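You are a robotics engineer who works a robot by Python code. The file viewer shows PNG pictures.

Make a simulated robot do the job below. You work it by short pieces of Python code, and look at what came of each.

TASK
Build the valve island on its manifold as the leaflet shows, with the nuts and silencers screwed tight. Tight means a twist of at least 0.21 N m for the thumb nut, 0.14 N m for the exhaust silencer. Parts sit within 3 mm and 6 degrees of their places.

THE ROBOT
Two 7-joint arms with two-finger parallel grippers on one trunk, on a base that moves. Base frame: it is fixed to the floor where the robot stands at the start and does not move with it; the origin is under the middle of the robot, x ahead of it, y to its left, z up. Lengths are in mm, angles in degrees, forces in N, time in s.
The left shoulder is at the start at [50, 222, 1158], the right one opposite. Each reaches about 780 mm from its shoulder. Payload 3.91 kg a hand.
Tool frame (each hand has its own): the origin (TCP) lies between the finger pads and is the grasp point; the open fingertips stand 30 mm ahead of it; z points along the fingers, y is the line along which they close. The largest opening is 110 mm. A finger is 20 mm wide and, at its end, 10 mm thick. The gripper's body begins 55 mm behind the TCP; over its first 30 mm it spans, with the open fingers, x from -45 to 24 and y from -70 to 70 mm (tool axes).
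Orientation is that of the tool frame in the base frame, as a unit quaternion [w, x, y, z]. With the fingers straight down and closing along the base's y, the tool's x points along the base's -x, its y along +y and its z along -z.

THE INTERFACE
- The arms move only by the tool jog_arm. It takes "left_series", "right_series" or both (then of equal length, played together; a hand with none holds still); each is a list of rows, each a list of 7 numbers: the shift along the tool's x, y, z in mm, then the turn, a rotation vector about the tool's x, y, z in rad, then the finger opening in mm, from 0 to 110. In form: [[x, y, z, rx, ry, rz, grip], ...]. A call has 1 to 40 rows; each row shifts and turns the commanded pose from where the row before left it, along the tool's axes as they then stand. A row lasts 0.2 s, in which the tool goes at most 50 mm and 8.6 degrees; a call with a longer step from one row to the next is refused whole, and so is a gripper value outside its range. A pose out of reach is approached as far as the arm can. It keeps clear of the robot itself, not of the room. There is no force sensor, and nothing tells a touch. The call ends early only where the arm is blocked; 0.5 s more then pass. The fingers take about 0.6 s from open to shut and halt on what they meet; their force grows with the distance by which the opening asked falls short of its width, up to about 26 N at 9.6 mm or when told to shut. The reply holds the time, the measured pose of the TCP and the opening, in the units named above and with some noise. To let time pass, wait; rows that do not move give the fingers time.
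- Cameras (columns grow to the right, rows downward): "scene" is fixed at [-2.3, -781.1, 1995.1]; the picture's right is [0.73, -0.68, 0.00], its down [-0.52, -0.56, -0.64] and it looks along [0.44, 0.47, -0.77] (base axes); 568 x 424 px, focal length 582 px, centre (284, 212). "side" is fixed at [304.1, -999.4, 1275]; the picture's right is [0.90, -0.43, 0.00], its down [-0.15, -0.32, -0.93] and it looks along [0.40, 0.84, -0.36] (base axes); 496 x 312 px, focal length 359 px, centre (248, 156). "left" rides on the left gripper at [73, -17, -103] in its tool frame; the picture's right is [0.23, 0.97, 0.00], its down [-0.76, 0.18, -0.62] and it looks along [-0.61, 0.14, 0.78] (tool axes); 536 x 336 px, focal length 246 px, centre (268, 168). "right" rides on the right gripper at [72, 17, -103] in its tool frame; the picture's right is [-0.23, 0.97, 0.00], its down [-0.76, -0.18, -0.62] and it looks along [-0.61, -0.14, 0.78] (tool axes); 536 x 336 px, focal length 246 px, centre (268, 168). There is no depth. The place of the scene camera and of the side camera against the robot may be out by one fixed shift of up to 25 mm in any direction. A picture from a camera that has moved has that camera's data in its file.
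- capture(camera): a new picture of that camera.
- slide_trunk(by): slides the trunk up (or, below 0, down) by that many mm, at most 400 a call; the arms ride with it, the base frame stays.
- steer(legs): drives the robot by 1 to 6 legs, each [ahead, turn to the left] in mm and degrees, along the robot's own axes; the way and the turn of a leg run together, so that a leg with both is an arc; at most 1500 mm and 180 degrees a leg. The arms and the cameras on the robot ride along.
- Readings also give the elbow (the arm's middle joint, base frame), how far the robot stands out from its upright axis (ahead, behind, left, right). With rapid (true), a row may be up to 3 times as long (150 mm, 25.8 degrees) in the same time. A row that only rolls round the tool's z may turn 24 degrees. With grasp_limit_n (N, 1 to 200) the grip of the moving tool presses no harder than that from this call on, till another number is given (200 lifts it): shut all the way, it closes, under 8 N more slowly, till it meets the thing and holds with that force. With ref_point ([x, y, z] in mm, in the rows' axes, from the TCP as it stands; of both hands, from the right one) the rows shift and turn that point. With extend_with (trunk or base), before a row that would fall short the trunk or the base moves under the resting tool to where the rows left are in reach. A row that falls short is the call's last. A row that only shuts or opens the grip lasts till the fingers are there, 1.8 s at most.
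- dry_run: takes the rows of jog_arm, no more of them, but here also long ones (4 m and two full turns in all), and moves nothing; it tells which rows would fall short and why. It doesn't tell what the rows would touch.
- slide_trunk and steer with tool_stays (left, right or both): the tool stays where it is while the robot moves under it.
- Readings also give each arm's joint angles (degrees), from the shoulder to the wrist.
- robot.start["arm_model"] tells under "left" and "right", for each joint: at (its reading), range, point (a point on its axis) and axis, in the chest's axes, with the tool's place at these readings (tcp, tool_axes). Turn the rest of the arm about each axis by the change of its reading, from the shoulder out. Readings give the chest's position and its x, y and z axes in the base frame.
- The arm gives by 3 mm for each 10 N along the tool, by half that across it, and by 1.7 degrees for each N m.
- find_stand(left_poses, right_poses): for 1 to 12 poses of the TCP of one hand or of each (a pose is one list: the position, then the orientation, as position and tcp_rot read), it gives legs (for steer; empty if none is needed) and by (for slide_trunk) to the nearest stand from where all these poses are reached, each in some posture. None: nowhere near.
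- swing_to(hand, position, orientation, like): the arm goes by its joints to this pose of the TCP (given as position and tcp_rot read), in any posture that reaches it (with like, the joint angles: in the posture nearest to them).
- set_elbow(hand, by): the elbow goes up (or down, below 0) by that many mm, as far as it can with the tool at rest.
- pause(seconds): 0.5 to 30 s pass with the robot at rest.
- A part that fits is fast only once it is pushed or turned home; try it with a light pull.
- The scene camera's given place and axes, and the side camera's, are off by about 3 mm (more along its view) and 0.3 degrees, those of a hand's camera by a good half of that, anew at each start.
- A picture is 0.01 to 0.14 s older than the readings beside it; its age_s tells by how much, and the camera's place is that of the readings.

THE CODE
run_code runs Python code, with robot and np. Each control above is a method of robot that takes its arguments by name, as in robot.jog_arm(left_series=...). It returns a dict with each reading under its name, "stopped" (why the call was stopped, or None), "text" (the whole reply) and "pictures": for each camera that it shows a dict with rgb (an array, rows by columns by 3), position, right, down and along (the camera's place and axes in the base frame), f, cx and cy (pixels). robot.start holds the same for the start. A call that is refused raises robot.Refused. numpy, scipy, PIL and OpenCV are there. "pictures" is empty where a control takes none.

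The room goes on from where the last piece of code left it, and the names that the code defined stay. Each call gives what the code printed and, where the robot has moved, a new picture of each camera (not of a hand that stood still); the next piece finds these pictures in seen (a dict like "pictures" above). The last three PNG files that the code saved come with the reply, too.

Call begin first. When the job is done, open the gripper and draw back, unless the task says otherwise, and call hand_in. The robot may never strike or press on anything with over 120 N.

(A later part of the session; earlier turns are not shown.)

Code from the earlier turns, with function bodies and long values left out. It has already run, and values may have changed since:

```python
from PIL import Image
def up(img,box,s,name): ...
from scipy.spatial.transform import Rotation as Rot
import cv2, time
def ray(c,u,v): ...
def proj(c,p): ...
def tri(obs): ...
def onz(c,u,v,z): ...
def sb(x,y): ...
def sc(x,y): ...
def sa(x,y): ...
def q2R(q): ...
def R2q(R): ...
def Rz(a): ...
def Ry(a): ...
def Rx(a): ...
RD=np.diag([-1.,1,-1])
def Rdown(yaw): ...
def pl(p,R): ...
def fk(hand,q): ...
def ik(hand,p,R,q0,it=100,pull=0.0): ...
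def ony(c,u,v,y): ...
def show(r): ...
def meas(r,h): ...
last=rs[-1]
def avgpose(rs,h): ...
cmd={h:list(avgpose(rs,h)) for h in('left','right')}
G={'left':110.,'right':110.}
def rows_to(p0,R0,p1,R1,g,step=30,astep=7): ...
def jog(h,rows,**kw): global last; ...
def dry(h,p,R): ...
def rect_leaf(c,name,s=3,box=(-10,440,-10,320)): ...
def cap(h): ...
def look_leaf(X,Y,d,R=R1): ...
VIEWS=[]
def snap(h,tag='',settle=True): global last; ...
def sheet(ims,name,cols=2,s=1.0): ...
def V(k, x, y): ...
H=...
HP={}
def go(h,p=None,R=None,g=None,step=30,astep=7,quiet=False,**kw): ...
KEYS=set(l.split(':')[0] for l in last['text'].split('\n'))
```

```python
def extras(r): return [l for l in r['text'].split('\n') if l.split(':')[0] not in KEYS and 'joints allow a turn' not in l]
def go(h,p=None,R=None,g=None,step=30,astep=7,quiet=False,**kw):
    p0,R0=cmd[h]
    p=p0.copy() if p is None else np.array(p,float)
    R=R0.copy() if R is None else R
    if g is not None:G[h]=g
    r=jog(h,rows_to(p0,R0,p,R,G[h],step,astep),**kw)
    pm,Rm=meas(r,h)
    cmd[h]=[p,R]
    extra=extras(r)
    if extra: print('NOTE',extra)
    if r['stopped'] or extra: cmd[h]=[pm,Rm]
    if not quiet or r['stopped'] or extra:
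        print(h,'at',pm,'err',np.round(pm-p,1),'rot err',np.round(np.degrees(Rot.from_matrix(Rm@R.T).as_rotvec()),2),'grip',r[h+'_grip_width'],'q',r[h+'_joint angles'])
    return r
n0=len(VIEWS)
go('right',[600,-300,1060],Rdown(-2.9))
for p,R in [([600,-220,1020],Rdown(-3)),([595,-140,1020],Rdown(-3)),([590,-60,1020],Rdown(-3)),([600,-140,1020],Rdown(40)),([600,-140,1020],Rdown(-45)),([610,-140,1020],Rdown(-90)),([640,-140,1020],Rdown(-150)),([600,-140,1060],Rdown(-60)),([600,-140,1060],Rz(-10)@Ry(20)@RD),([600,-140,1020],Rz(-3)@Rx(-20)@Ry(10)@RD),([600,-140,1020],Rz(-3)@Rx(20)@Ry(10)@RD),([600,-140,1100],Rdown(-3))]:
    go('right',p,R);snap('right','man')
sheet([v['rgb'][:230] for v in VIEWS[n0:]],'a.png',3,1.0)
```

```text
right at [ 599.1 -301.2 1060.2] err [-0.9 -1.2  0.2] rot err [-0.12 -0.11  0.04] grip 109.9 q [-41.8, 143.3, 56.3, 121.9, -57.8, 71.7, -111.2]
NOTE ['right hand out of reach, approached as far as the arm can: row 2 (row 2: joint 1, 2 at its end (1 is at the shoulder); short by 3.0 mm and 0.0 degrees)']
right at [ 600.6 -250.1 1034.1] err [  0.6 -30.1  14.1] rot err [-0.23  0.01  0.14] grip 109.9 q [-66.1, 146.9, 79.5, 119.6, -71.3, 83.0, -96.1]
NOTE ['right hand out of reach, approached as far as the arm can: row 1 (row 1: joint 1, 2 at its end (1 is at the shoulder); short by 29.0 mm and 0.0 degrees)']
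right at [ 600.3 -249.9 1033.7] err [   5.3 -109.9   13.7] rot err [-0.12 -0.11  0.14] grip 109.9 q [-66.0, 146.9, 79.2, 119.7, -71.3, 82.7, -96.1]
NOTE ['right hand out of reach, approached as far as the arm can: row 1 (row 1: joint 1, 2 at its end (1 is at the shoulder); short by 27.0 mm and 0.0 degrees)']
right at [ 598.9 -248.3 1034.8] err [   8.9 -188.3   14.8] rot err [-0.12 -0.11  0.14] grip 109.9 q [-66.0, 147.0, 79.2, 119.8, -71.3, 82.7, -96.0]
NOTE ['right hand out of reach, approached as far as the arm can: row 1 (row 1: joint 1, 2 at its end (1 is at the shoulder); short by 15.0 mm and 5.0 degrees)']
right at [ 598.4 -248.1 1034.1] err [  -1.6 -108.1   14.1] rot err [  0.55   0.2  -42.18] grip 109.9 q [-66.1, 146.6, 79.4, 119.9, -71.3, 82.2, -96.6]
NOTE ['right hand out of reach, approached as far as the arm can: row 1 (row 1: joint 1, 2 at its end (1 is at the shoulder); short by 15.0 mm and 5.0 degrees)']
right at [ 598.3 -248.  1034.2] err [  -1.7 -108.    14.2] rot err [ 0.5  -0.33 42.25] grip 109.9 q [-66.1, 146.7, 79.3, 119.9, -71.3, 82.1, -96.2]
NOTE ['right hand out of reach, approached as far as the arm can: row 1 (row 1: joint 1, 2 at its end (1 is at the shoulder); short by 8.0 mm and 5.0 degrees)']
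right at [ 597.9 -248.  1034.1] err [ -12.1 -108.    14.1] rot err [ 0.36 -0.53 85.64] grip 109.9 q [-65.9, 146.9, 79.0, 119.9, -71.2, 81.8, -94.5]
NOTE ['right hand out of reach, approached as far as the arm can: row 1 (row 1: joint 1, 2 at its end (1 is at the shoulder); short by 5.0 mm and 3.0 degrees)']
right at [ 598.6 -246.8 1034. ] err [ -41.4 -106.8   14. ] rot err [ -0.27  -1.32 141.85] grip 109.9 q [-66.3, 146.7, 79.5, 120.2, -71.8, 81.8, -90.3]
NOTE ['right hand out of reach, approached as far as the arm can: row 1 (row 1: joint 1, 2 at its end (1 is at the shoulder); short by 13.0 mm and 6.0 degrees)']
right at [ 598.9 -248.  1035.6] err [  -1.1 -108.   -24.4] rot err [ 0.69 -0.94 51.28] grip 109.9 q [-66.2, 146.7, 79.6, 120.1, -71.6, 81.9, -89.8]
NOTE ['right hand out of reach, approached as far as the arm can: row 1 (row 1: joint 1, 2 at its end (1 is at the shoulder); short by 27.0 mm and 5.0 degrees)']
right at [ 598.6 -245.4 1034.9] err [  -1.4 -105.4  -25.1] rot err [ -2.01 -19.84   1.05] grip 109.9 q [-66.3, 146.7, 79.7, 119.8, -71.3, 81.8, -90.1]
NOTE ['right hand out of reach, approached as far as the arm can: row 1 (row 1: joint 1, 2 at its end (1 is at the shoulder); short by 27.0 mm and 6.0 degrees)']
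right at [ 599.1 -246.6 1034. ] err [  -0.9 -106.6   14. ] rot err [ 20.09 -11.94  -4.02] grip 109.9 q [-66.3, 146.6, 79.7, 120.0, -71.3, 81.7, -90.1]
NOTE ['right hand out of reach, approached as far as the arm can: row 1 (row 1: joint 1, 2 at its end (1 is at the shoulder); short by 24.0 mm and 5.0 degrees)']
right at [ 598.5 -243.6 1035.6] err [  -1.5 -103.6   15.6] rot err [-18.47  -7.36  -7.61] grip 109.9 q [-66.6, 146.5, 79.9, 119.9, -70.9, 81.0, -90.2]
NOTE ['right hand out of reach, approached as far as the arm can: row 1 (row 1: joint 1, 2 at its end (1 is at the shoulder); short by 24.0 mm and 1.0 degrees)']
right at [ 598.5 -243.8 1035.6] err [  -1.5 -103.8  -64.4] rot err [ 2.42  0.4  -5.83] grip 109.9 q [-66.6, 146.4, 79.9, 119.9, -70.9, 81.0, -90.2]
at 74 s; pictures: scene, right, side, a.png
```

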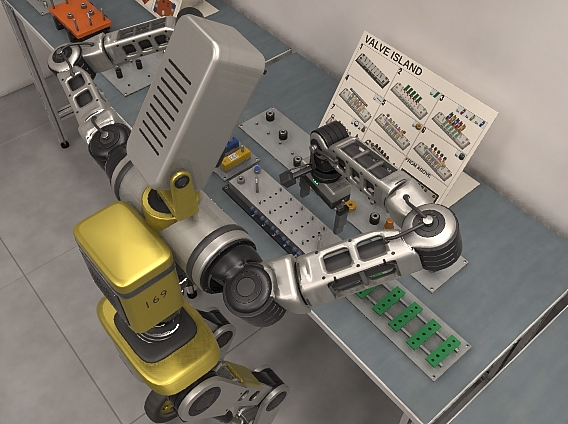

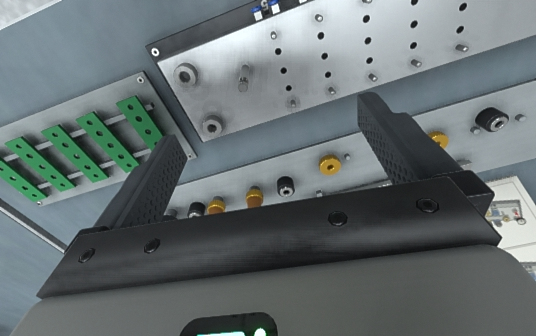

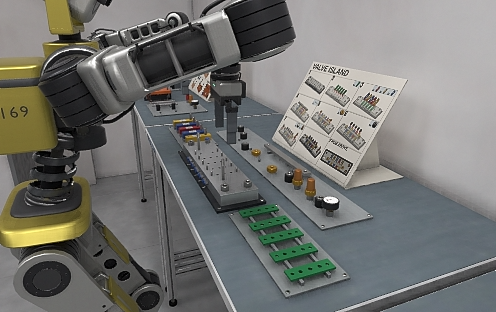

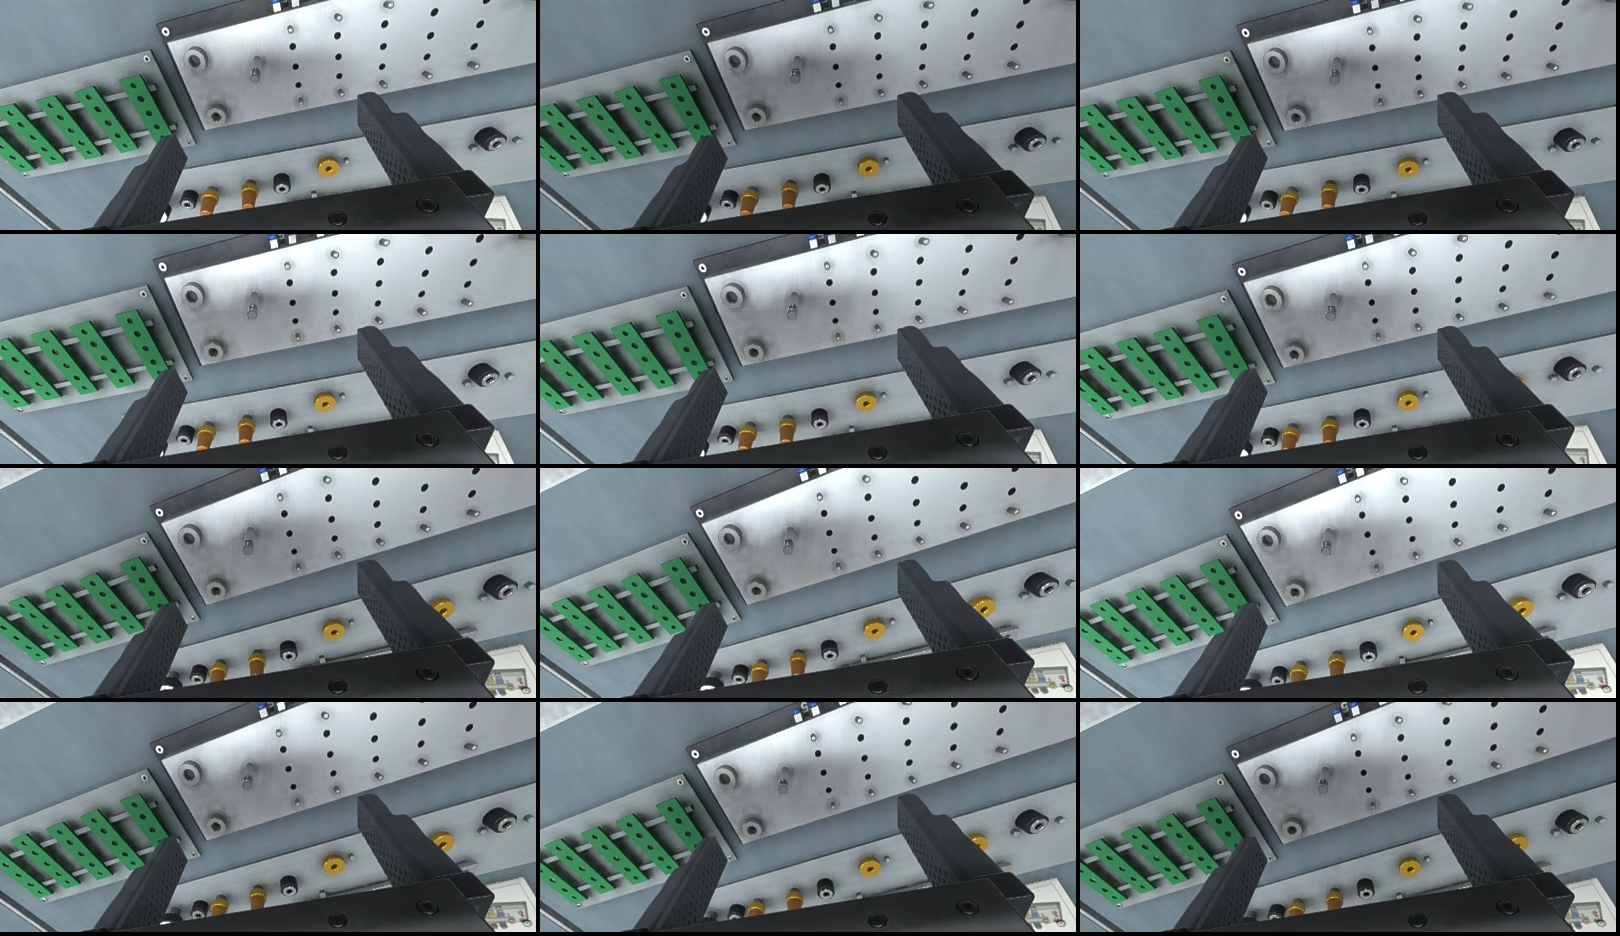

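```python
class Short(Exception):pass
_go=go
def go(h,*a,ok=False,**k):
    r=_go(h,*a,**k)
    if (r['stopped'] or extras(r)) and not ok: raise Short('fell short')
    return r
go('right',[560,-560,1150],Rdown(-3))
def tochest(p,R,r=None):
    r=r or last;C=np.array(r['chest axes']).T if False else np.array(r['chest axes'])
    return C.T@(np.array(p)-np.array(r['chest position'])) if False else None
print(last['chest axes'],last['robot x, y, heading'])
def chestRt(r=None):
    r=r or last
    return np.array(r['chest axes']).T,np.array(r['chest position'])
C,t=chestRt();q=last['right_joint angles'];pp,RR,pts,_=fk('right',q);print(C@pp+t,last['right_position'])
for tgt in ([560,-560,1150],[600,-400,1150],[600,-140,1020]):
    qq,ok=ik('right',C.T@(np.array(tgt)-t),C.T@Rdown(-3),[114,50,-100,120,-71,83,-96]);print(tgt,np.round(qq),ok,np.round(C@fk('right',qq)[2][3]+t))
qq,ok=ik('right',C.T@(np.array([560,-560,1150])-t),C.T@Rdown(-3),[114,50,-100,120,-71,83,-96])
for s in np.linspace(0,1,9):
    pp,RR,pts,_=fk('right',np.array(q)*(1-s)+qq*s);print(np.round(C@pp+t),np.round(C@pts[3]+t))
```

```text
right at [ 562.1 -560.1 1151.6] err [ 2.1 -0.1  1.6] rot err [ 0.11 -0.    0.14] grip 109.9 q [-20.0, 99.7, 51.4, 109.7, -69.1, 115.3, -149.2]
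[[0.9991, -0.0417, 0.0001], [0.0417, 0.9991, 0.0], [-0.0001, 0.0, 1.0]] [265.5, -152.3, -2.4]
[ 562.27754827 -561.43465078 1151.3165925 ] [562.1, -560.1, 1151.6]
[560, -560, 1150] [ 160.   81. -128.  110.  -69.  113. -148.] False [ 326. -666. 1209.]
[600, -400, 1150] [ 126.   58.  -94.  115.  -62.  105. -120.] True [ 436. -622. 1255.]
[600, -140, 1020] [110.  11. -99. 107. -72.  80. -87.] True [ 581. -424. 1255.]
[ 562. -561. 1151.] [ 326. -666. 1212.]
[ 551. -576. 1147.] [ 307. -668. 1203.]
[ 545. -583. 1138.] [ 298. -670. 1188.]
[ 547. -580. 1129.] [ 299. -671. 1174.]
[ 553. -572. 1123.] [ 308. -672. 1165.]
[ 562. -560. 1123.] [ 320. -671. 1165.]
[ 569. -552. 1129.] [ 330. -670. 1175.]
[ 571. -549. 1139.] [ 333. -668. 1191.]
[ 567. -556. 1150.] [ 326. -666. 1209.]
at 77 s; pictures: scene, right, side
```

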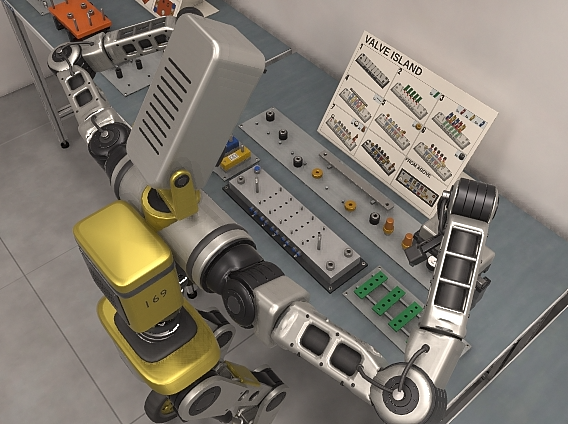

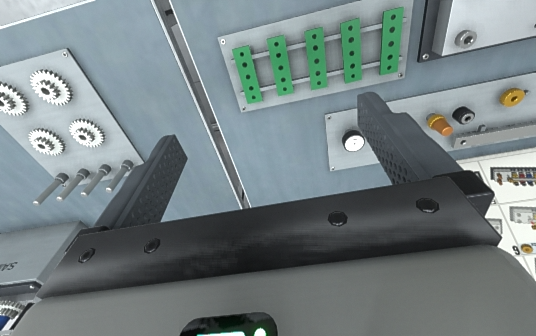

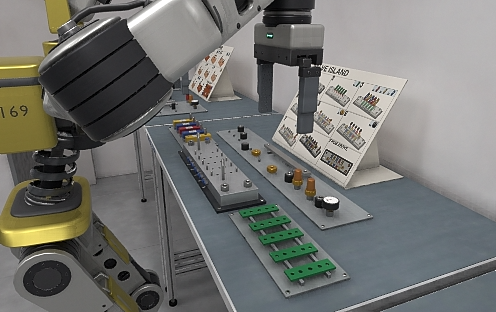

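```python
r=robot.swing_to(hand='right',position=[600,-480,1150],orientation=R2q(Rdown(-3)),like=[130,68,-98,112,-62,108,-135]);last=r
print(r['text'])
cmd['right']=[np.array([600,-480,1150.]),Rdown(-3)]
del VIEWS[n0:]
go('right',[600,-300,1060],Rdown(-2.9))
for p,R in [([600,-220,1020],Rdown(-3)),([595,-140,1020],Rdown(-3)),([590,-60,1020],Rdown(-3)),([600,-140,1020],Rdown(40)),([600,-140,1020],Rdown(-45)),([610,-140,1020],Rdown(-90)),([640,-140,1020],Rdown(-150)),([600,-140,1060],Rdown(-60)),([600,-140,1060],Rz(-10)@Ry(20)@RD),([600,-140,1020],Rz(-3)@Rx(-20)@Ry(10)@RD),([600,-140,1020],Rz(-3)@Rx(20)@Ry(10)@RD),([600,-140,1100],Rdown(-3))]:
    go('right',p,R);snap('right','man')
sheet([v['rgb'][:230] for v in VIEWS[n0:]],'a.png',3,1.0)
```

```text
t: 82.5
left_position: [619.2, 200.8, 1059.3]
left_tcp_rot: [-0.002, 0.025, 1.0, -0.001]
left_grip_width: 109.8
left_joint angles: [106.2, 82.2, -87.8, 117.1, -79.3, 105.2, -144.1]
left_elbow: [391.5, 357.3, 1171.9]
right_position: [600.2, -480.4, 1150.4]
right_tcp_rot: [0.0, 0.025, 1.0, 0.0]
right_grip_width: 109.9
right_joint angles: [130.5, 68.6, -100.3, 110.6, -66.0, 110.2, -134.5]
right_elbow: [391.5, -647.0, 1233.3]
trunk travel left (down, up): [-395.0, 87.0]
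robot x, y, heading: [265.5, -152.3, -2.4]
stands out: [399.0, 293.0, 576.0, 557.0]
chest position: [263.5, -148.6, 1153.6]
chest axes: [[0.9991, -0.0417, 0.0], [0.0417, 0.9991, 0.0001], [0.0, -0.0001, 1.0]]
right at [ 601.7 -298.8 1058.9] err [ 1.7  1.2 -1.1] rot err [-0.11  0.    0.04] grip 109.9 q [119.7, 42.5, -102.8, 121.3, -67.5, 85.7, -104.0]
right at [ 599.6 -220.4 1019.6] err [-0.4 -0.4 -0.4] rot err [-0.11  0.    0.14] grip 109.9 q [113.0, 26.4, -103.6, 117.3, -72.8, 78.4, -92.8]
right at [ 596.9 -140.1 1020.9] err [ 1.9 -0.1  0.9] rot err [ 0.    0.   -0.09] grip 109.9 q [112.3, 10.7, -101.3, 107.2, -70.7, 77.5, -87.3]
right at [ 590.   -60.  1017.7] err [ 0.   0.  -2.3] rot err [-0.11  0.    0.14] grip 109.9 q [111.6, -4.5, -99.8, 93.9, -68.8, 77.9, -85.3]
right at [ 599.  -139.1 1020.1] err [-1.   0.9  0.1] rot err [ 0.15 -0.07  0.35] grip 109.9 q [108.5, 11.5, -98.1, 106.9, -73.8, 80.8, -129.8]
right at [ 599.2 -139.  1020.1] err [-0.8  1.   0.1] rot err [-0.06  0.15 -0.03] grip 109.9 q [116.5, 9.7, -105.6, 106.6, -66.9, 73.6, -47.5]
right at [ 610.4 -139.3 1019.1] err [ 0.4  0.7 -0.9] rot err [ 0.   -0.16 -0.16] grip 109.9 q [120.8, 8.1, -110.8, 104.9, -62.7, 68.8, -6.4]
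right at [ 640.  -140.7 1020.3] err [ 0.  -0.7  0.3] rot err [0.   0.   0.02] grip 109.9 q [126.2, 4.2, -119.4, 98.4, -53.6, 63.8, 43.2]
right at [ 601.3 -140.9 1059.9] err [ 1.3 -0.9 -0.1] rot err [-0.04  0.16 -0.  ] grip 109.9 q [120.3, 10.7, -102.6, 104.6, -62.0, 77.4, -35.1]
right at [ 599.2 -140.9 1060. ] err [-0.8 -0.9  0. ] rot err [-0.08  0.35  0.12] grip 109.9 q [105.4, 12.2, -92.8, 93.2, -54.8, 90.5, -92.0]
right at [ 600.  -139.4 1021.3] err [0.  0.6 1.3] rot err [-0.06 -0.17 -0.11] grip 109.9 q [108.5, -1.7, -102.4, 88.5, -61.9, 98.6, -91.5]
right at [ 601.  -139.7 1019.7] err [ 1.   0.3 -0.3] rot err [-0.02 -0.25 -0.09] grip 109.9 q [99.3, 24.2, -92.8, 110.0, -69.7, 69.1, -98.1]
right at [ 598.8 -139.1 1099.6] err [-1.2  0.9 -0.4] rot err [-0.11  0.   -0.32] grip 109.9 q [115.6, 11.7, -91.0, 101.9, -64.5, 89.2, -89.4]
at 111 s; pictures: scene, right, side, a.png
```

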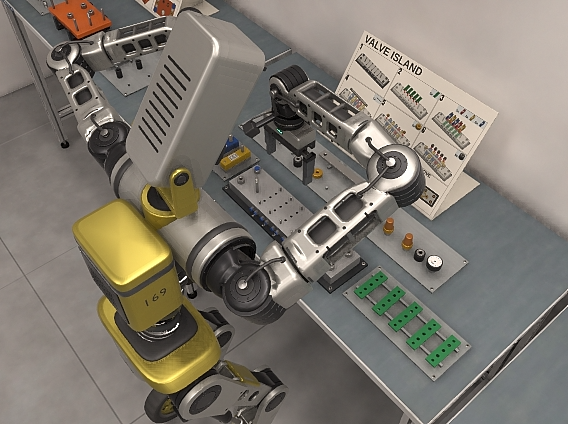

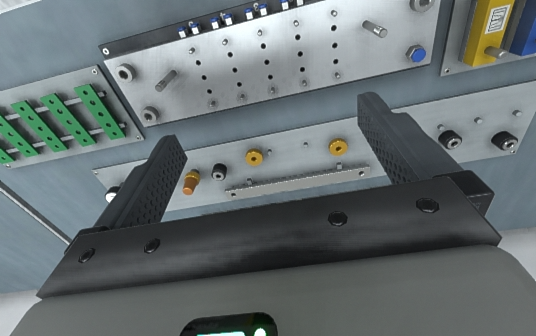

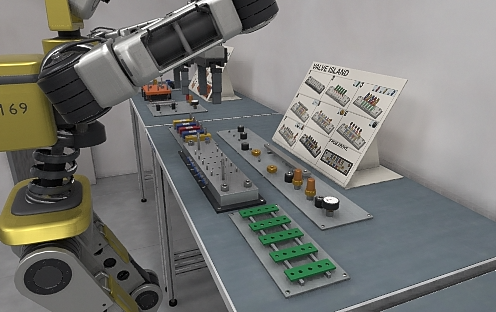

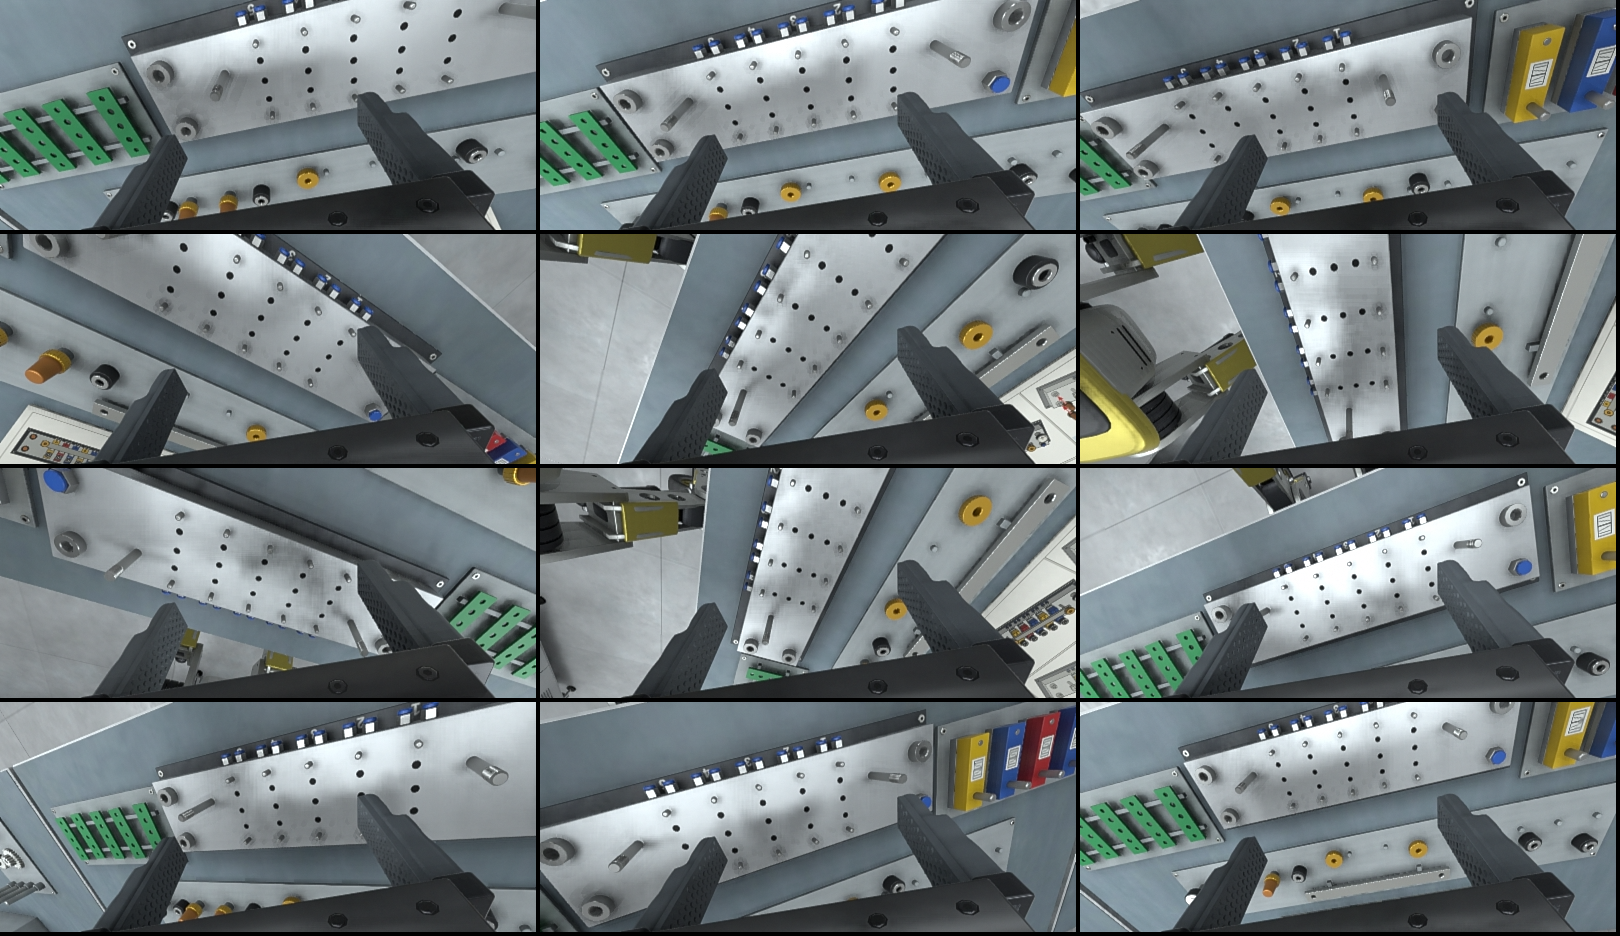

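```python
from scipy.optimize import least_squares
from scipy import ndimage as ndi
def darkblobs(img,thr=60):
    g=img.astype(float).mean(2)
    bg=ndi.median_filter(g,size=21)
    m=(g<0.5*bg)&(bg>70)
    lab,n=ndi.label(m);out=[]
    for i,sl in enumerate(ndi.find_objects(lab)):
        mm=lab[sl]==i+1;a=mm.sum()
        if a<5 or a>160:continue
        h,w=mm.shape
        if a<0.55*h*w or max(h,w)>2.2*min(h,w):continue
        y0,y1,x0,x1=sl[0].start-2,sl[0].stop+2,sl[1].start-2,sl[1].stop+2
        if y0<0 or x0<0 or y1>g.shape[0] or x1>g.shape[1]:continue
        M=ndi.binary_dilation(lab[y0:y1,x0:x1]==i+1,iterations=1,structure=np.ones((3,3)))
        gg=g[y0:y1,x0:x1];b=np.median(gg[~M]);lo=np.percentile(gg[lab[y0:y1,x0:x1]==i+1],40)
        if gg[~M].min()<0.62*b or lo>thr:continue
        W=np.clip((0.9*b-gg)/(0.9*b-lo),0,1)*M
        yy,xx=np.mgrid[y0:y1,x0:x1]
        out.append([(W*xx).sum()/W.sum(),(W*yy).sum()/W.sum(),W.sum()])
    return np.array(out).reshape(-1,3)
def grid(gp):
    cx,cy,cz,yaw,ps,ph=gp
    L=np.array([[j*ph,(2-i)*ps,0] for i in range(5) for j in(-1,0,1)])
    return L@Rz(yaw).T+[cx,cy,cz]
gp=np.array([605,-143.6,901,-3.5,39.6,17.8])
OBS=[]
for k,v in enumerate(VIEWS):
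    B=darkblobs(v['rgb']);uv=proj(v,grid(gp));o=[]
    for i,x in enumerate(uv):
        d=np.linalg.norm(B[:,:2]-x,axis=1);j=d.argmin()
        if d[j]<7:o.append((i,B[j,0],B[j,1]))
    o=np.array(o);OBS.append(o)
    print(k,v['hand'],len(o),np.round((o[:,1:]-uv[o[:,0].astype(int)]).mean(0),1),np.round((o[:,1:]-uv[o[:,0].astype(int)]).std(0),1))
# nominal mounts
for h in('left','right'):
    T=[(v['R'].T@(v['position']-v['p']),v['R'].T@np.array([v['right'],v['down'],v['along']]).T) for v in VIEWS if v['hand']==h]
    print(h,np.mean([t[0] for t in T],0),np.std([t[0] for t in T],0),np.mean([t[1] for t in T],0))
```

```text
0 left 15 [-0.8  0.9] [0.1 0.1]
1 left 14 [ 0.3 -0.3] [0.1 0.2]
2 left 14 [ 0.9 -1.8] [0.3 0.1]
3 left 14 [-0.1 -0.2] [0.1 0.2]
4 left 15 [-0.4 -1. ] [0.2 0.4]
5 left 11 [-2.   0.1] [0.3 0.1]
6 left 12 [-3.1 -0.8] [0.3 0.1]
7 left 15 [-1.6 -2.5] [0.9 0.5]
8 left 12 [-2.7 -1.2] [0.3 0.1]
9 left 15 [-1.3 -0. ] [0.3 0.1]
10 left 13 [-1.9  1.4] [0.2 0.2]
11 left 13 [1.5 0.5] [0.2 0. ]
12 left 12 [-2.3  0.7] [0.1 0.3]
13 left 15 [-1.6 -0.9] [0.2 0.1]
14 right 15 [-3.1 -0.7] [1.1 0.3]
15 right 15 [-1. -1.] [0.6 0.3]
16 right 14 [-0.2 -2. ] [0.9 0.2]
17 right 15 [-1.9  2.2] [1.2 1.3]
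18 right 13 [-1.7 -1.4] [0.8 0.4]
19 right 12 [ 0.  -3.4] [0.2 0.1]
20 right 15 [-2.  -3.8] [0.3 0.1]
21 right 12 [-1.4 -1. ] [0.3 0.2]
22 right 15 [-1.5 -0.2] [0.5 0.1]
23 right 13 [-0.5  1.7] [1.1 0.3]
24 right 14 [-1.8 -0.3] [0.6 0.2]
25 right 15 [-0.3  0.8] [0.6 0.2]
left [  72.78289009  -17.84010842 -102.6313344 ] [0.84337168 1.04831043 0.86378433] [[ 2.26202077e-01 -7.61812046e-01 -6.06981599e-01]
 [ 9.74085323e-01  1.76516766e-01  1.41486207e-01]
 [-6.56552516e-04 -6.23270705e-01  7.82004272e-01]]
right [  73.01830848   16.22996105 -103.23451219] [1.19308378 0.9496683  0.96272118] [[-2.27507320e-01 -7.61155291e-01 -6.07355119e-01]
 [ 9.73788466e-01 -1.77793969e-01 -1.41981452e-01]
 [ 9.40826715e-05 -6.23736332e-01  7.81643491e-01]]
at 111 s; pictures: none, as the robot has not moved
```

```python
F0=245.6
MOUNT={}
for h in('left','right'):
    T=[(v['R'].T@(v['position']-v['p']),v['R'].T@np.array([v['right'],v['down'],v['along']]).T) for v in VIEWS if v['hand']==h]
    MOUNT[h]=[np.array([72.5,-17 if h=='left' else 17,-103.]),Rot.from_matrix([t[1] for t in T]).mean().as_matrix()]
MOUNT0={h:[m[0].copy(),m[1].copy()] for h,m in MOUNT.items()}
def pj(cp,cR,X,f=F0,cx=267.5,cy=167.5,k1=0):
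    d=(np.asarray(X,float)-cp)@cR;x=d[...,0]/d[...,2];y=d[...,1]/d[...,2];s=1+k1*(x*x+y*y)
    return np.stack([cx+f*x*s,cy+f*y*s],-1)
def camR(v): 
    return Rot.from_matrix(np.array([v['right'],v['down'],v['along']]).T).as_matrix()
def rv(x): return Rot.from_rotvec(x).as_matrix()
# free-camera fit to check intrinsics
def res(x):
    g=grid([605,-143.6,901,-3.5,40,x[0]]);out=[]
    for k,(v,o) in enumerate(zip(VIEWS,OBS)):
        d=x[5+6*k:11+6*k]
        out.append((pj(v['position']+d[:3],rv(d[3:]/200)@camR(v),g[o[:,0].astype(int)],x[1],x[2],x[3],x[4])-o[:,1:]).ravel())
    return np.concatenate(out)
s=least_squares(res,np.r_[18,F0,267.5,167.5,0,np.zeros(6*len(VIEWS))],loss='soft_l1',f_scale=0.2)
print(s.x[:5],np.sqrt(np.mean(s.fun**2)),np.abs(s.fun).max())
J=s.jac;print(np.sqrt(np.diag(np.linalg.inv(J.T@J)))[:11]*np.sqrt(np.mean(s.fun**2)))
```

```text
[1.79954323e+01 2.46041079e+02 2.67555085e+02 1.67833228e+02
 5.62983582e-04] 0.033669306367981565 0.1258384406533537
[0.00342002 0.36443814 0.06783636 0.26063751 0.00038327 0.32385034
 0.16342435 0.35231638 0.1322812  0.28874653 0.06688644]
at 111 s; pictures: none, as the robot has not moved
```

```python
GL=np.array([[j*18.,(2-i)*40.,0] for i in range(5) for j in(-1,0,1)])
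def pnp(X,uv,cp,cR):
    s=least_squares(lambda d:(pj(cp+d[:3],rv(d[3:]/200)@cR,X)-uv).ravel(),np.zeros(6),loss='soft_l1',f_scale=0.2)
    return cp+s.x[:3],rv(s.x[3:]/200)@cR,np.sqrt(np.mean(s.fun**2))
M0=np.array([605,-143.6,901]);MR0=Rz(-3.5)
for v,o in zip(VIEWS,OBS):
    v['mp'],v['mR'],e=pnp(GL[o[:,0].astype(int)],o[:,1:],MR0.T@(v['position']-M0),MR0.T@camR(v))
def he(x,src,ret=False):
    M=M0+x[:3];MR=rv(x[3:6]/200)@MR0;out=[]
    for v in VIEWS:
        d=x[6:12] if v['hand']=='left' else x[12:18];t,Rm=MOUNT0[v['hand']];t=t+d[:3];Rm=rv(d[3:]/200)@Rm
        Rt=MR@v['mR']@Rm.T;pt=M+MR@v['mp']-Rt@t
        if src=='r':p,R=v['p'],v['R']
        elif src=='c':p,R=v['cp'],v['cR']
        else:
            R=camR(v)@MOUNT0[v['hand']][1].T;p=v['position']-R@MOUNT0[v['hand']][0]
        out.append(np.r_[p-pt,Rot.from_matrix(R@Rt.T).as_rotvec()*300])
    return np.array(out) if ret else np.ravel(out)
np.set_printoptions(precision=2,suppress=True,linewidth=200)
E={}
for src in'rp':
    s=least_squares(he,np.zeros(18),args=(src,));print(src,s.x);E[src]=he(s.x,src,True);print(E[src].std(0));
    if src=='r':xr=s.x
Ec=he(xr,'c',True);Ep=he(xr,'p',True)
for k,v in enumerate(VIEWS):print(k,v['hand'][0],E['r'][k],Ep[k],Ec[k])
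```

```text
r [ 1.62  1.51 -4.97 -0.22  0.27  0.07 -1.06  1.1   3.04  0.37  0.64  0.36  0.69  2.29 -1.01  0.19  0.34  0.72]
[0.6  0.59 0.63 0.48 0.52 0.43]
p [ 1.4   0.64 -4.5  -0.01  0.23  0.41 -1.06  1.12  2.25  0.26  0.6   0.01  0.14  2.12 -1.25  0.06  0.37  0.37]
[0.77 0.72 0.7  0.41 0.49 0.34]
0 l [ 0.19 -0.18  0.12 -0.3   0.23  0.21] [ 0.28 -1.76  0.5  -0.33 -0.47 -0.42] [ 1.19  0.02 -0.78  1.5   0.18 -0.57]
1 l [-0.03  0.35  0.66 -0.13 -0.04  0.26] [ 0.02 -0.49 -1.02  0.29  0.41  0.38] [ 1.07 -0.45 -0.54  1.67 -0.08 -0.53]
2 l [-0.51  0.03  0.03  0.3   0.47  0.29] [-1.39  0.23 -0.91  0.95  0.77  0.24] [ 1.29  1.83 -1.87  2.1   0.42 -0.5 ]
3 l [-0.04  0.13 -0.37 -0.24 -0.89 -0.42] [-0.33 -1.75 -0.48  0.14 -1.04  0.35] [-0.14  0.33 -2.17  0.59 -1.94  0.41]
4 l [ 0.03 -1.04 -0.53  0.95  0.11 -0.19] [-0.68 -2.37  0.47  1.09  0.68 -0.46] [  1.53   6.26  -0.63   1.38  -0.36 -26.92]
5 l [-0.02  0.99  0.26  0.01 -0.35  0.47] [-0.19 -1.04 -0.04 -0.13 -0.75  0.05] [  1.28   7.49  -0.04   0.93  -1.32 -25.64]
6 l [-0.71  0.21  0.08 -0.43 -0.05  0.37] [-0.13 -0.08 -0.68 -0.21 -0.42 -0.37] [-0.51  0.21 -0.02 -0.    0.37  0.37]
7 l [1.26 0.14 0.26 0.95 0.51 0.08] [ 0.35 -1.36  1.65  0.51  0.32  0.05] [ 1.56  0.14  0.26 -0.21  0.82  0.66]
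8 l [ 0.11  0.17 -0.19  0.88 -0.35 -0.78] [ 0.36 -2.06 -1.44  0.76 -0.13  0.08] [ 0.51  0.17 -0.19  0.58  0.17 -1.31]
9 l [-1.19  0.41  0.58  0.36 -0.72  0.01] [-1.78 -1.61 -0.04 -0.43 -0.43  0.07] [-1.39  0.31  0.88  0.   -0.16 -1.76]
10 l [-0.02 -1.18 -0.55 -0.24  0.43 -0.41] [-0.25 -1.53 -0.33 -0.1  -0.65  0.47] [ 0.18 -1.08 -0.45 -0.24  0.43 -0.41]
11 l [-0.06 -0.27  0.5   0.19  0.86 -0.53] [-0.7  -0.39 -0.67  0.12  0.15 -0.51] [ 0.04 -0.27  0.5   0.22  0.37  0.16]
12 l [ 1.12 -0.47  0.14  0.06  0.21  0.48] [ 0.46 -1.02 -0.92  0.55  0.36  0.32] [ 0.92 -0.67 -0.06  1.34  0.24  0.38]
13 l [-0.27  0.43 -0.73 -0.04 -0.2  -0.14] [-0.83 -2.36 -0.65  0.04  0.4  -0.02] [-0.47  0.53 -0.23 -0.64 -0.19 -0.74]
14 r [-0.49 -0.74  0.22  0.53 -0.64  0.66] [-1.26 -0.54 -0.1   0.34 -0.49  0.33] [-0.09 -0.14  0.52  0.53 -0.64 -0.65]
15 r [ 0.56 -0.85  0.58  0.19  0.1   0.5 ] [-1.44 -0.39  1.24 -0.23  0.38  0.36] [-0.94 -0.75 -0.22  0.19  0.1  -0.81]
16 r [ 0.06 -0.28 -1.83  0.13  0.3   0.39] [-1.81 -1.66 -0.4   0.33  0.14 -0.  ] [-0.04 -0.28  0.57  0.13  0.3  -0.92]
17 r [-0.57  0.94  0.69  0.15 -0.24  0.12] [ 1.01 -0.4  -0.51  0.22 -0.31  0.13] [ 0.43 -0.16  0.59  0.71 -0.03 -0.57]
18 r [-0.92  0.81  0.64  0.52 -0.08 -0.25] [-1.44 -1.27 -0.2   0.17 -0.2   0.23] [-0.12 -0.19  0.44  0.84 -0.86 -0.1 ]
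19 r [ 0.46  0.79 -1.04 -0.66 -0.06 -0.83] [ 0.79  0.24 -0.5  -0.54  0.33  0.33] [ 0.06  0.09 -0.14 -0.66  0.79  0.44]
20 r [-0.1  -0.45  0.94 -0.32 -0.89 -0.6 ] [ 0.26 -0.77 -0.02  0.37 -0.53 -0.41] [ 0.3   0.55  1.14 -0.32 -0.89 -0.11]
21 r [ 0.19 -0.42 -0.51 -1.05  0.37  0.09] [-1.36 -0.64  0.73 -0.33  0.08 -0.28] [-1.21  0.38 -0.41 -0.31 -0.75  0.09]
22 r [-0.11 -0.3   0.01 -0.36  0.04  0.83] [-1.39 -1.13  1.18 -0.47  0.41  0.09] [ 0.69  0.5   0.01  0.17 -0.62  0.22]
23 r [-0.34  0.26  0.78  0.23 -0.04  0.22] [ 0.56 -1.36  0.57  0.62 -0.49  0.7 ] [-0.14 -0.34 -0.52 -0.01  0.38  1.52]
24 r [ 1.49 -0.23 -0.39 -0.2   1.51 -0.32] [-1.05 -1.12  1.38  0.08  1.14 -0.63] [ 0.49 -0.43  0.01  0.55  1.51  0.51]
25 r [-0.1   0.76 -0.35 -0.64 -0.2  -0.13] [ 0.11 -0.22  0.22 -0.27 -0.01 -0.24] [ 1.   -0.04  0.05 -0.04 -0.22  1.56]
at 111 s; pictures: none, as the robot has not moved
```

```python
def he2(x,ret=False):
    y=np.r_[x[:3],0,0,x[3:]];return he(y,'r',ret)
s=least_squares(he2,np.zeros(16));print(s.x,np.sqrt(np.diag(np.linalg.inv(s.jac.T@s.jac)))*0.6)
xr=np.r_[s.x[:3],0,0,s.x[3:]]
def setcal(x):
    global MP,MR
    MP=M0+x[:3];MR=rv(x[3:6]/200)@MR0
    for h,d in(('left',x[6:12]),('right',x[12:18])):
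        MOUNT[h]=[MOUNT0[h][0]+d[:3],rv(d[3:]/200)@MOUNT0[h][1]]
setcal(xr);print(MP,np.degrees(Rot.from_matrix(MR).as_rotvec()))
go('right',[600,-140,1020],Rdown(-3),quiet=True)
FV={}
for g in(110,70,40,20,0):
    go('right',g=g);FV['right',g]=snap('right','fing')
go('right',[600,-400,1060],g=110,quiet=True)
go('left',[600,-140,1020],Rdown(-3),quiet=True)
for g in(110,70,40,20,0):
    go('left',g=g);FV['left',g]=snap('left','fing')
sheet([FV['right',g]['rgb'][70:230,130:430] for g in(110,70,40,20,0)],'a.png',2,2.7)
sheet([FV['left',g]['rgb'][70:230,106:406] for g in(110,70,40,20,0)],'b.png',2,2.7)
```

```text
[ 1.8   1.66 -4.96  0.16 -0.96  1.01  3.11  0.26  0.45  0.26  0.77  2.14 -0.99 -0.02  0.22  0.61] [0.16 0.16 0.67 0.37 0.2  0.25 0.68 0.11 0.11 0.38 0.22 0.26 0.68 0.12 0.12 0.38]
[ 606.8  -141.94  896.04] [ 0.    0.   -3.45]
right at [ 600.8 -141.2 1019.1] err [ 0.8 -1.2 -0.9] rot err [-0.11  0.12 -0.32] grip 109.9 q [109.0, 11.4, -98.6, 106.8, -73.3, 80.5, -86.5]
right at [ 600.5 -140.4 1019.9] err [ 0.5 -0.4 -0.1] rot err [-0.11  0.   -0.32] grip 69.8 q [109.0, 11.4, -98.5, 106.8, -73.2, 80.6, -86.5]
right at [ 600.5 -140.4 1019.9] err [ 0.5 -0.4 -0.1] rot err [-0.11  0.   -0.32] grip 40.0 q [109.0, 11.4, -98.5, 106.8, -73.2, 80.6, -86.5]
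right at [ 600.5 -140.4 1019.9] err [ 0.5 -0.4 -0.1] rot err [-0.11  0.   -0.32] grip 19.8 q [109.0, 11.4, -98.5, 106.8, -73.2, 80.6, -86.5]
right at [ 600.5 -140.4 1019.9] err [ 0.5 -0.4 -0.1] rot err [-0.11  0.   -0.32] grip 0.2 q [109.0, 11.4, -98.5, 106.8, -73.2, 80.6, -86.5]
left at [ 602.6 -141.4 1020.1] err [ 2.6 -1.4  0.1] rot err [0.24 0.22 0.02] grip 109.8 q [100.5, 21.3, -91.0, 113.8, -79.8, 88.7, -88.3]
left at [ 602.5 -141.6 1020. ] err [ 2.5 -1.6  0. ] rot err [ 0.34 -0.01  0.02] grip 69.9 q [100.6, 21.1, -91.1, 113.8, -79.9, 88.9, -88.0]
left at [ 602.6 -141.6 1020. ] err [ 2.6 -1.6  0. ] rot err [ 0.23 -0.01  0.25] grip 40.0 q [100.6, 21.1, -91.1, 113.8, -79.9, 88.9, -88.1]
left at [ 602.6 -141.6 1020. ] err [ 2.6 -1.6  0. ] rot err [ 0.23 -0.01  0.02] grip 20.2 q [100.6, 21.1, -91.1, 113.8, -79.9, 88.9, -88.1]
left at [ 602.5 -141.7 1020. ] err [ 2.5 -1.7  0. ] rot err [ 0.23 -0.01  0.02] grip 0.0 q [100.6, 21.1, -91.1, 113.8, -79.9, 88.9, -88.1]
at 128 s; pictures: scene, right, left, side, a.png, b.png
```

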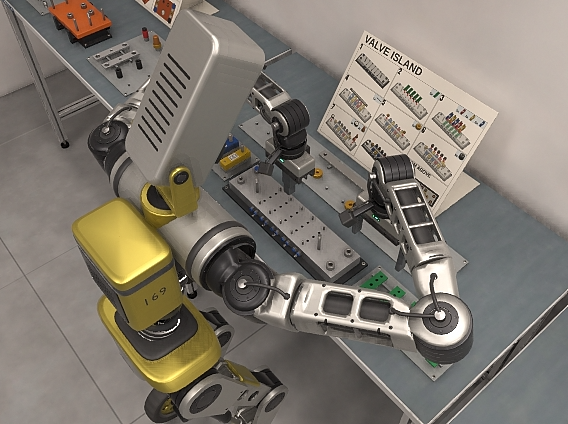

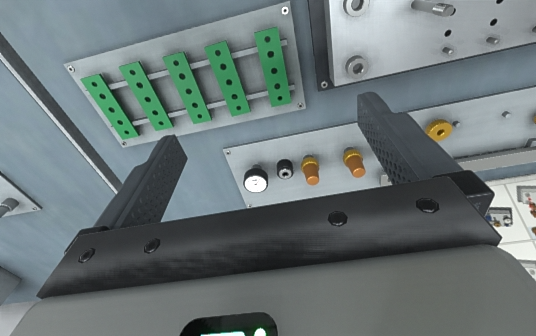

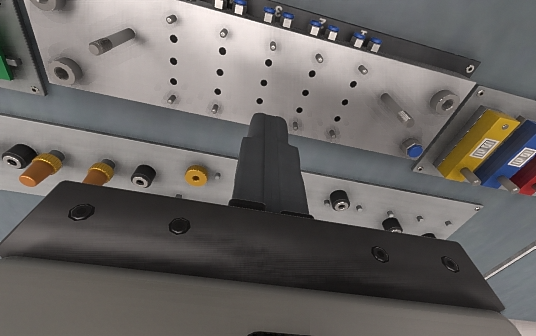

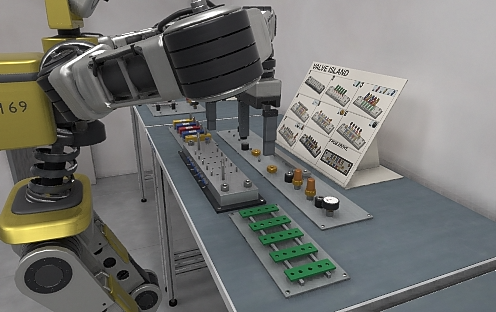

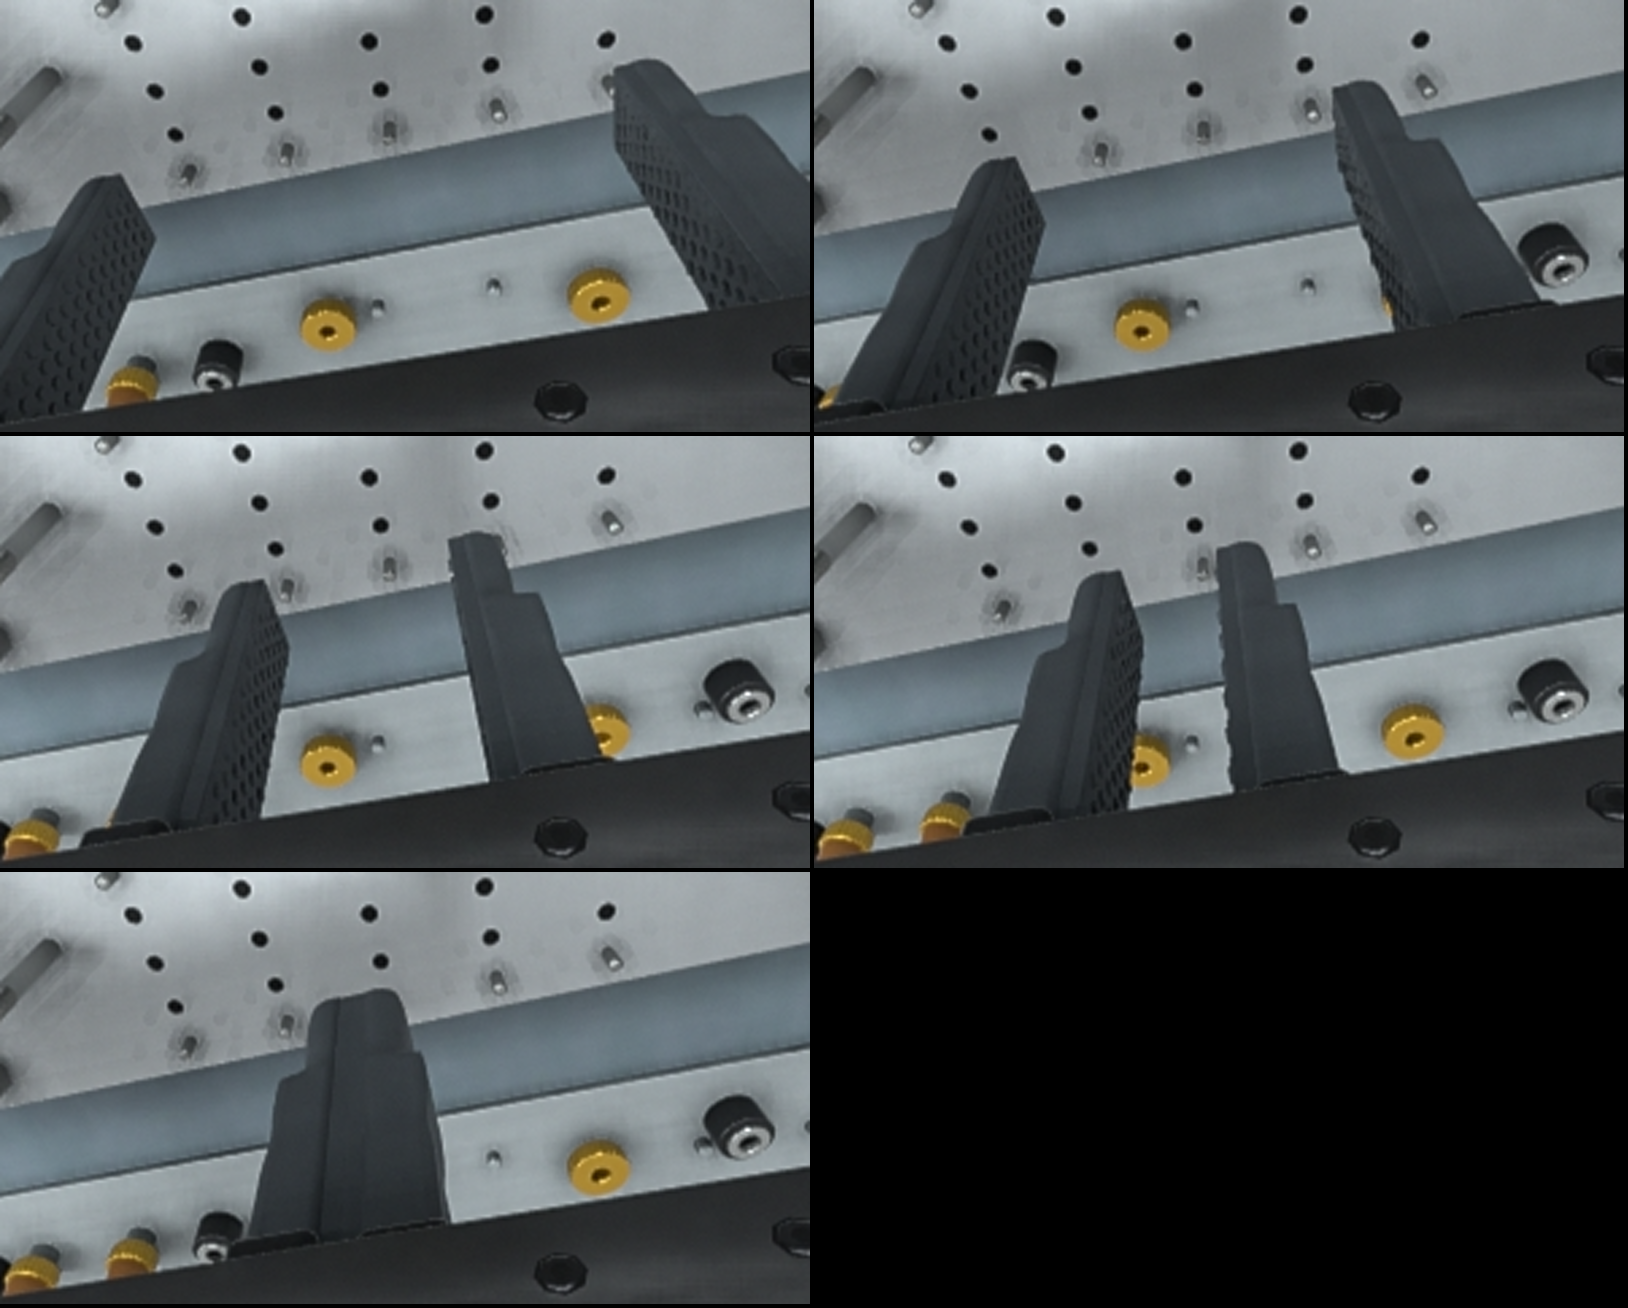

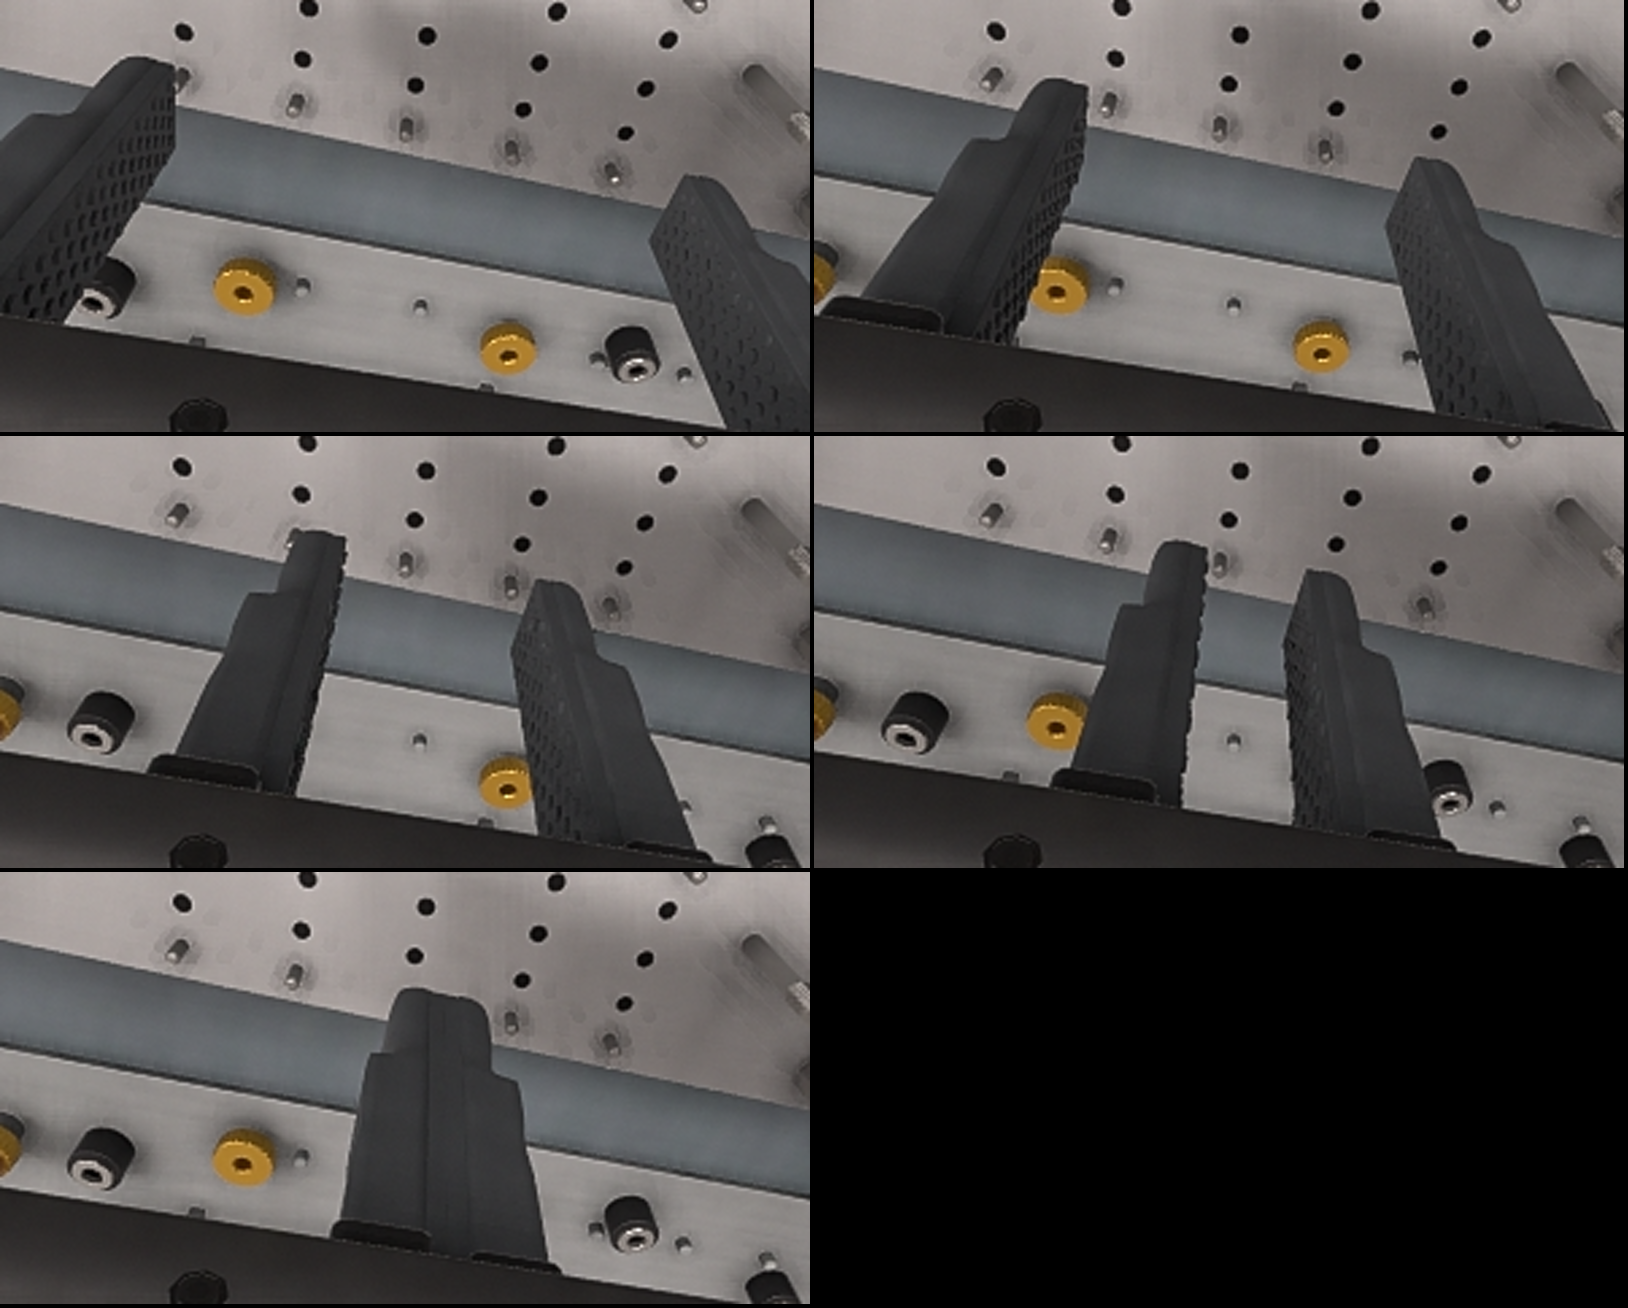

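```python
FC={'right':[(110,-1,1,122,174),(110,-1,-1,155,238),(110,1,1,614,66),(110,1,-1,615,147),(70,-1,1,1017,157),(70,-1,-1,1045,222),(70,1,1,1333,88),(40,-1,1,263,579),(40,-1,-1,289,647),(40,1,1,449,539),(20,-1,1,1120,571),(20,-1,-1,1143,640),(20,1,1,1217,548)],
'left':[(110,-1,1,175,65),(110,-1,-1,175,146),(110,1,1,686,175),(110,1,-1,649,239),(70,-1,1,1088,86),(70,1,1,1416,157),(70,1,-1,1385,223),(40,-1,1,347,538),(40,1,1,536,579),(40,1,-1,510,651),(20,-1,1,1208,547),(20,1,1,1307,570),(20,1,-1,1283,642)]}
for h in FC:
    A=np.array(FC[h],float);uv=np.c_[(A[:,3]%814+0.5)/2.7-0.5+(130 if h=='right' else 106),(A[:,4]%436+0.5)/2.7-0.5+70]
    def f(x):
        X=np.c_[x[0]+A[:,2]*x[3],x[1]+A[:,1]*(A[:,0]/2+x[4]),np.full(len(A),x[2])]
        return (pj(*MOUNT[h],X)-uv).ravel()
    s=least_squares(f,[0,0,30,10,0]);print(h,s.x,np.sqrt(np.mean(s.fun**2)),np.sqrt(np.diag(np.linalg.inv(s.jac.T@s.jac)))*0.3)
```

```text
right [-0.67 -0.22 30.38  9.51  1.17] 0.23972568475403297 [0.22 0.07 0.4  0.07 0.11]
left [-0.11 -0.19 29.48  9.47  0.76] 0.3510035708780099 [0.21 0.06 0.37 0.06 0.11]
at 128 s; pictures: none, as the robot has not moved
```

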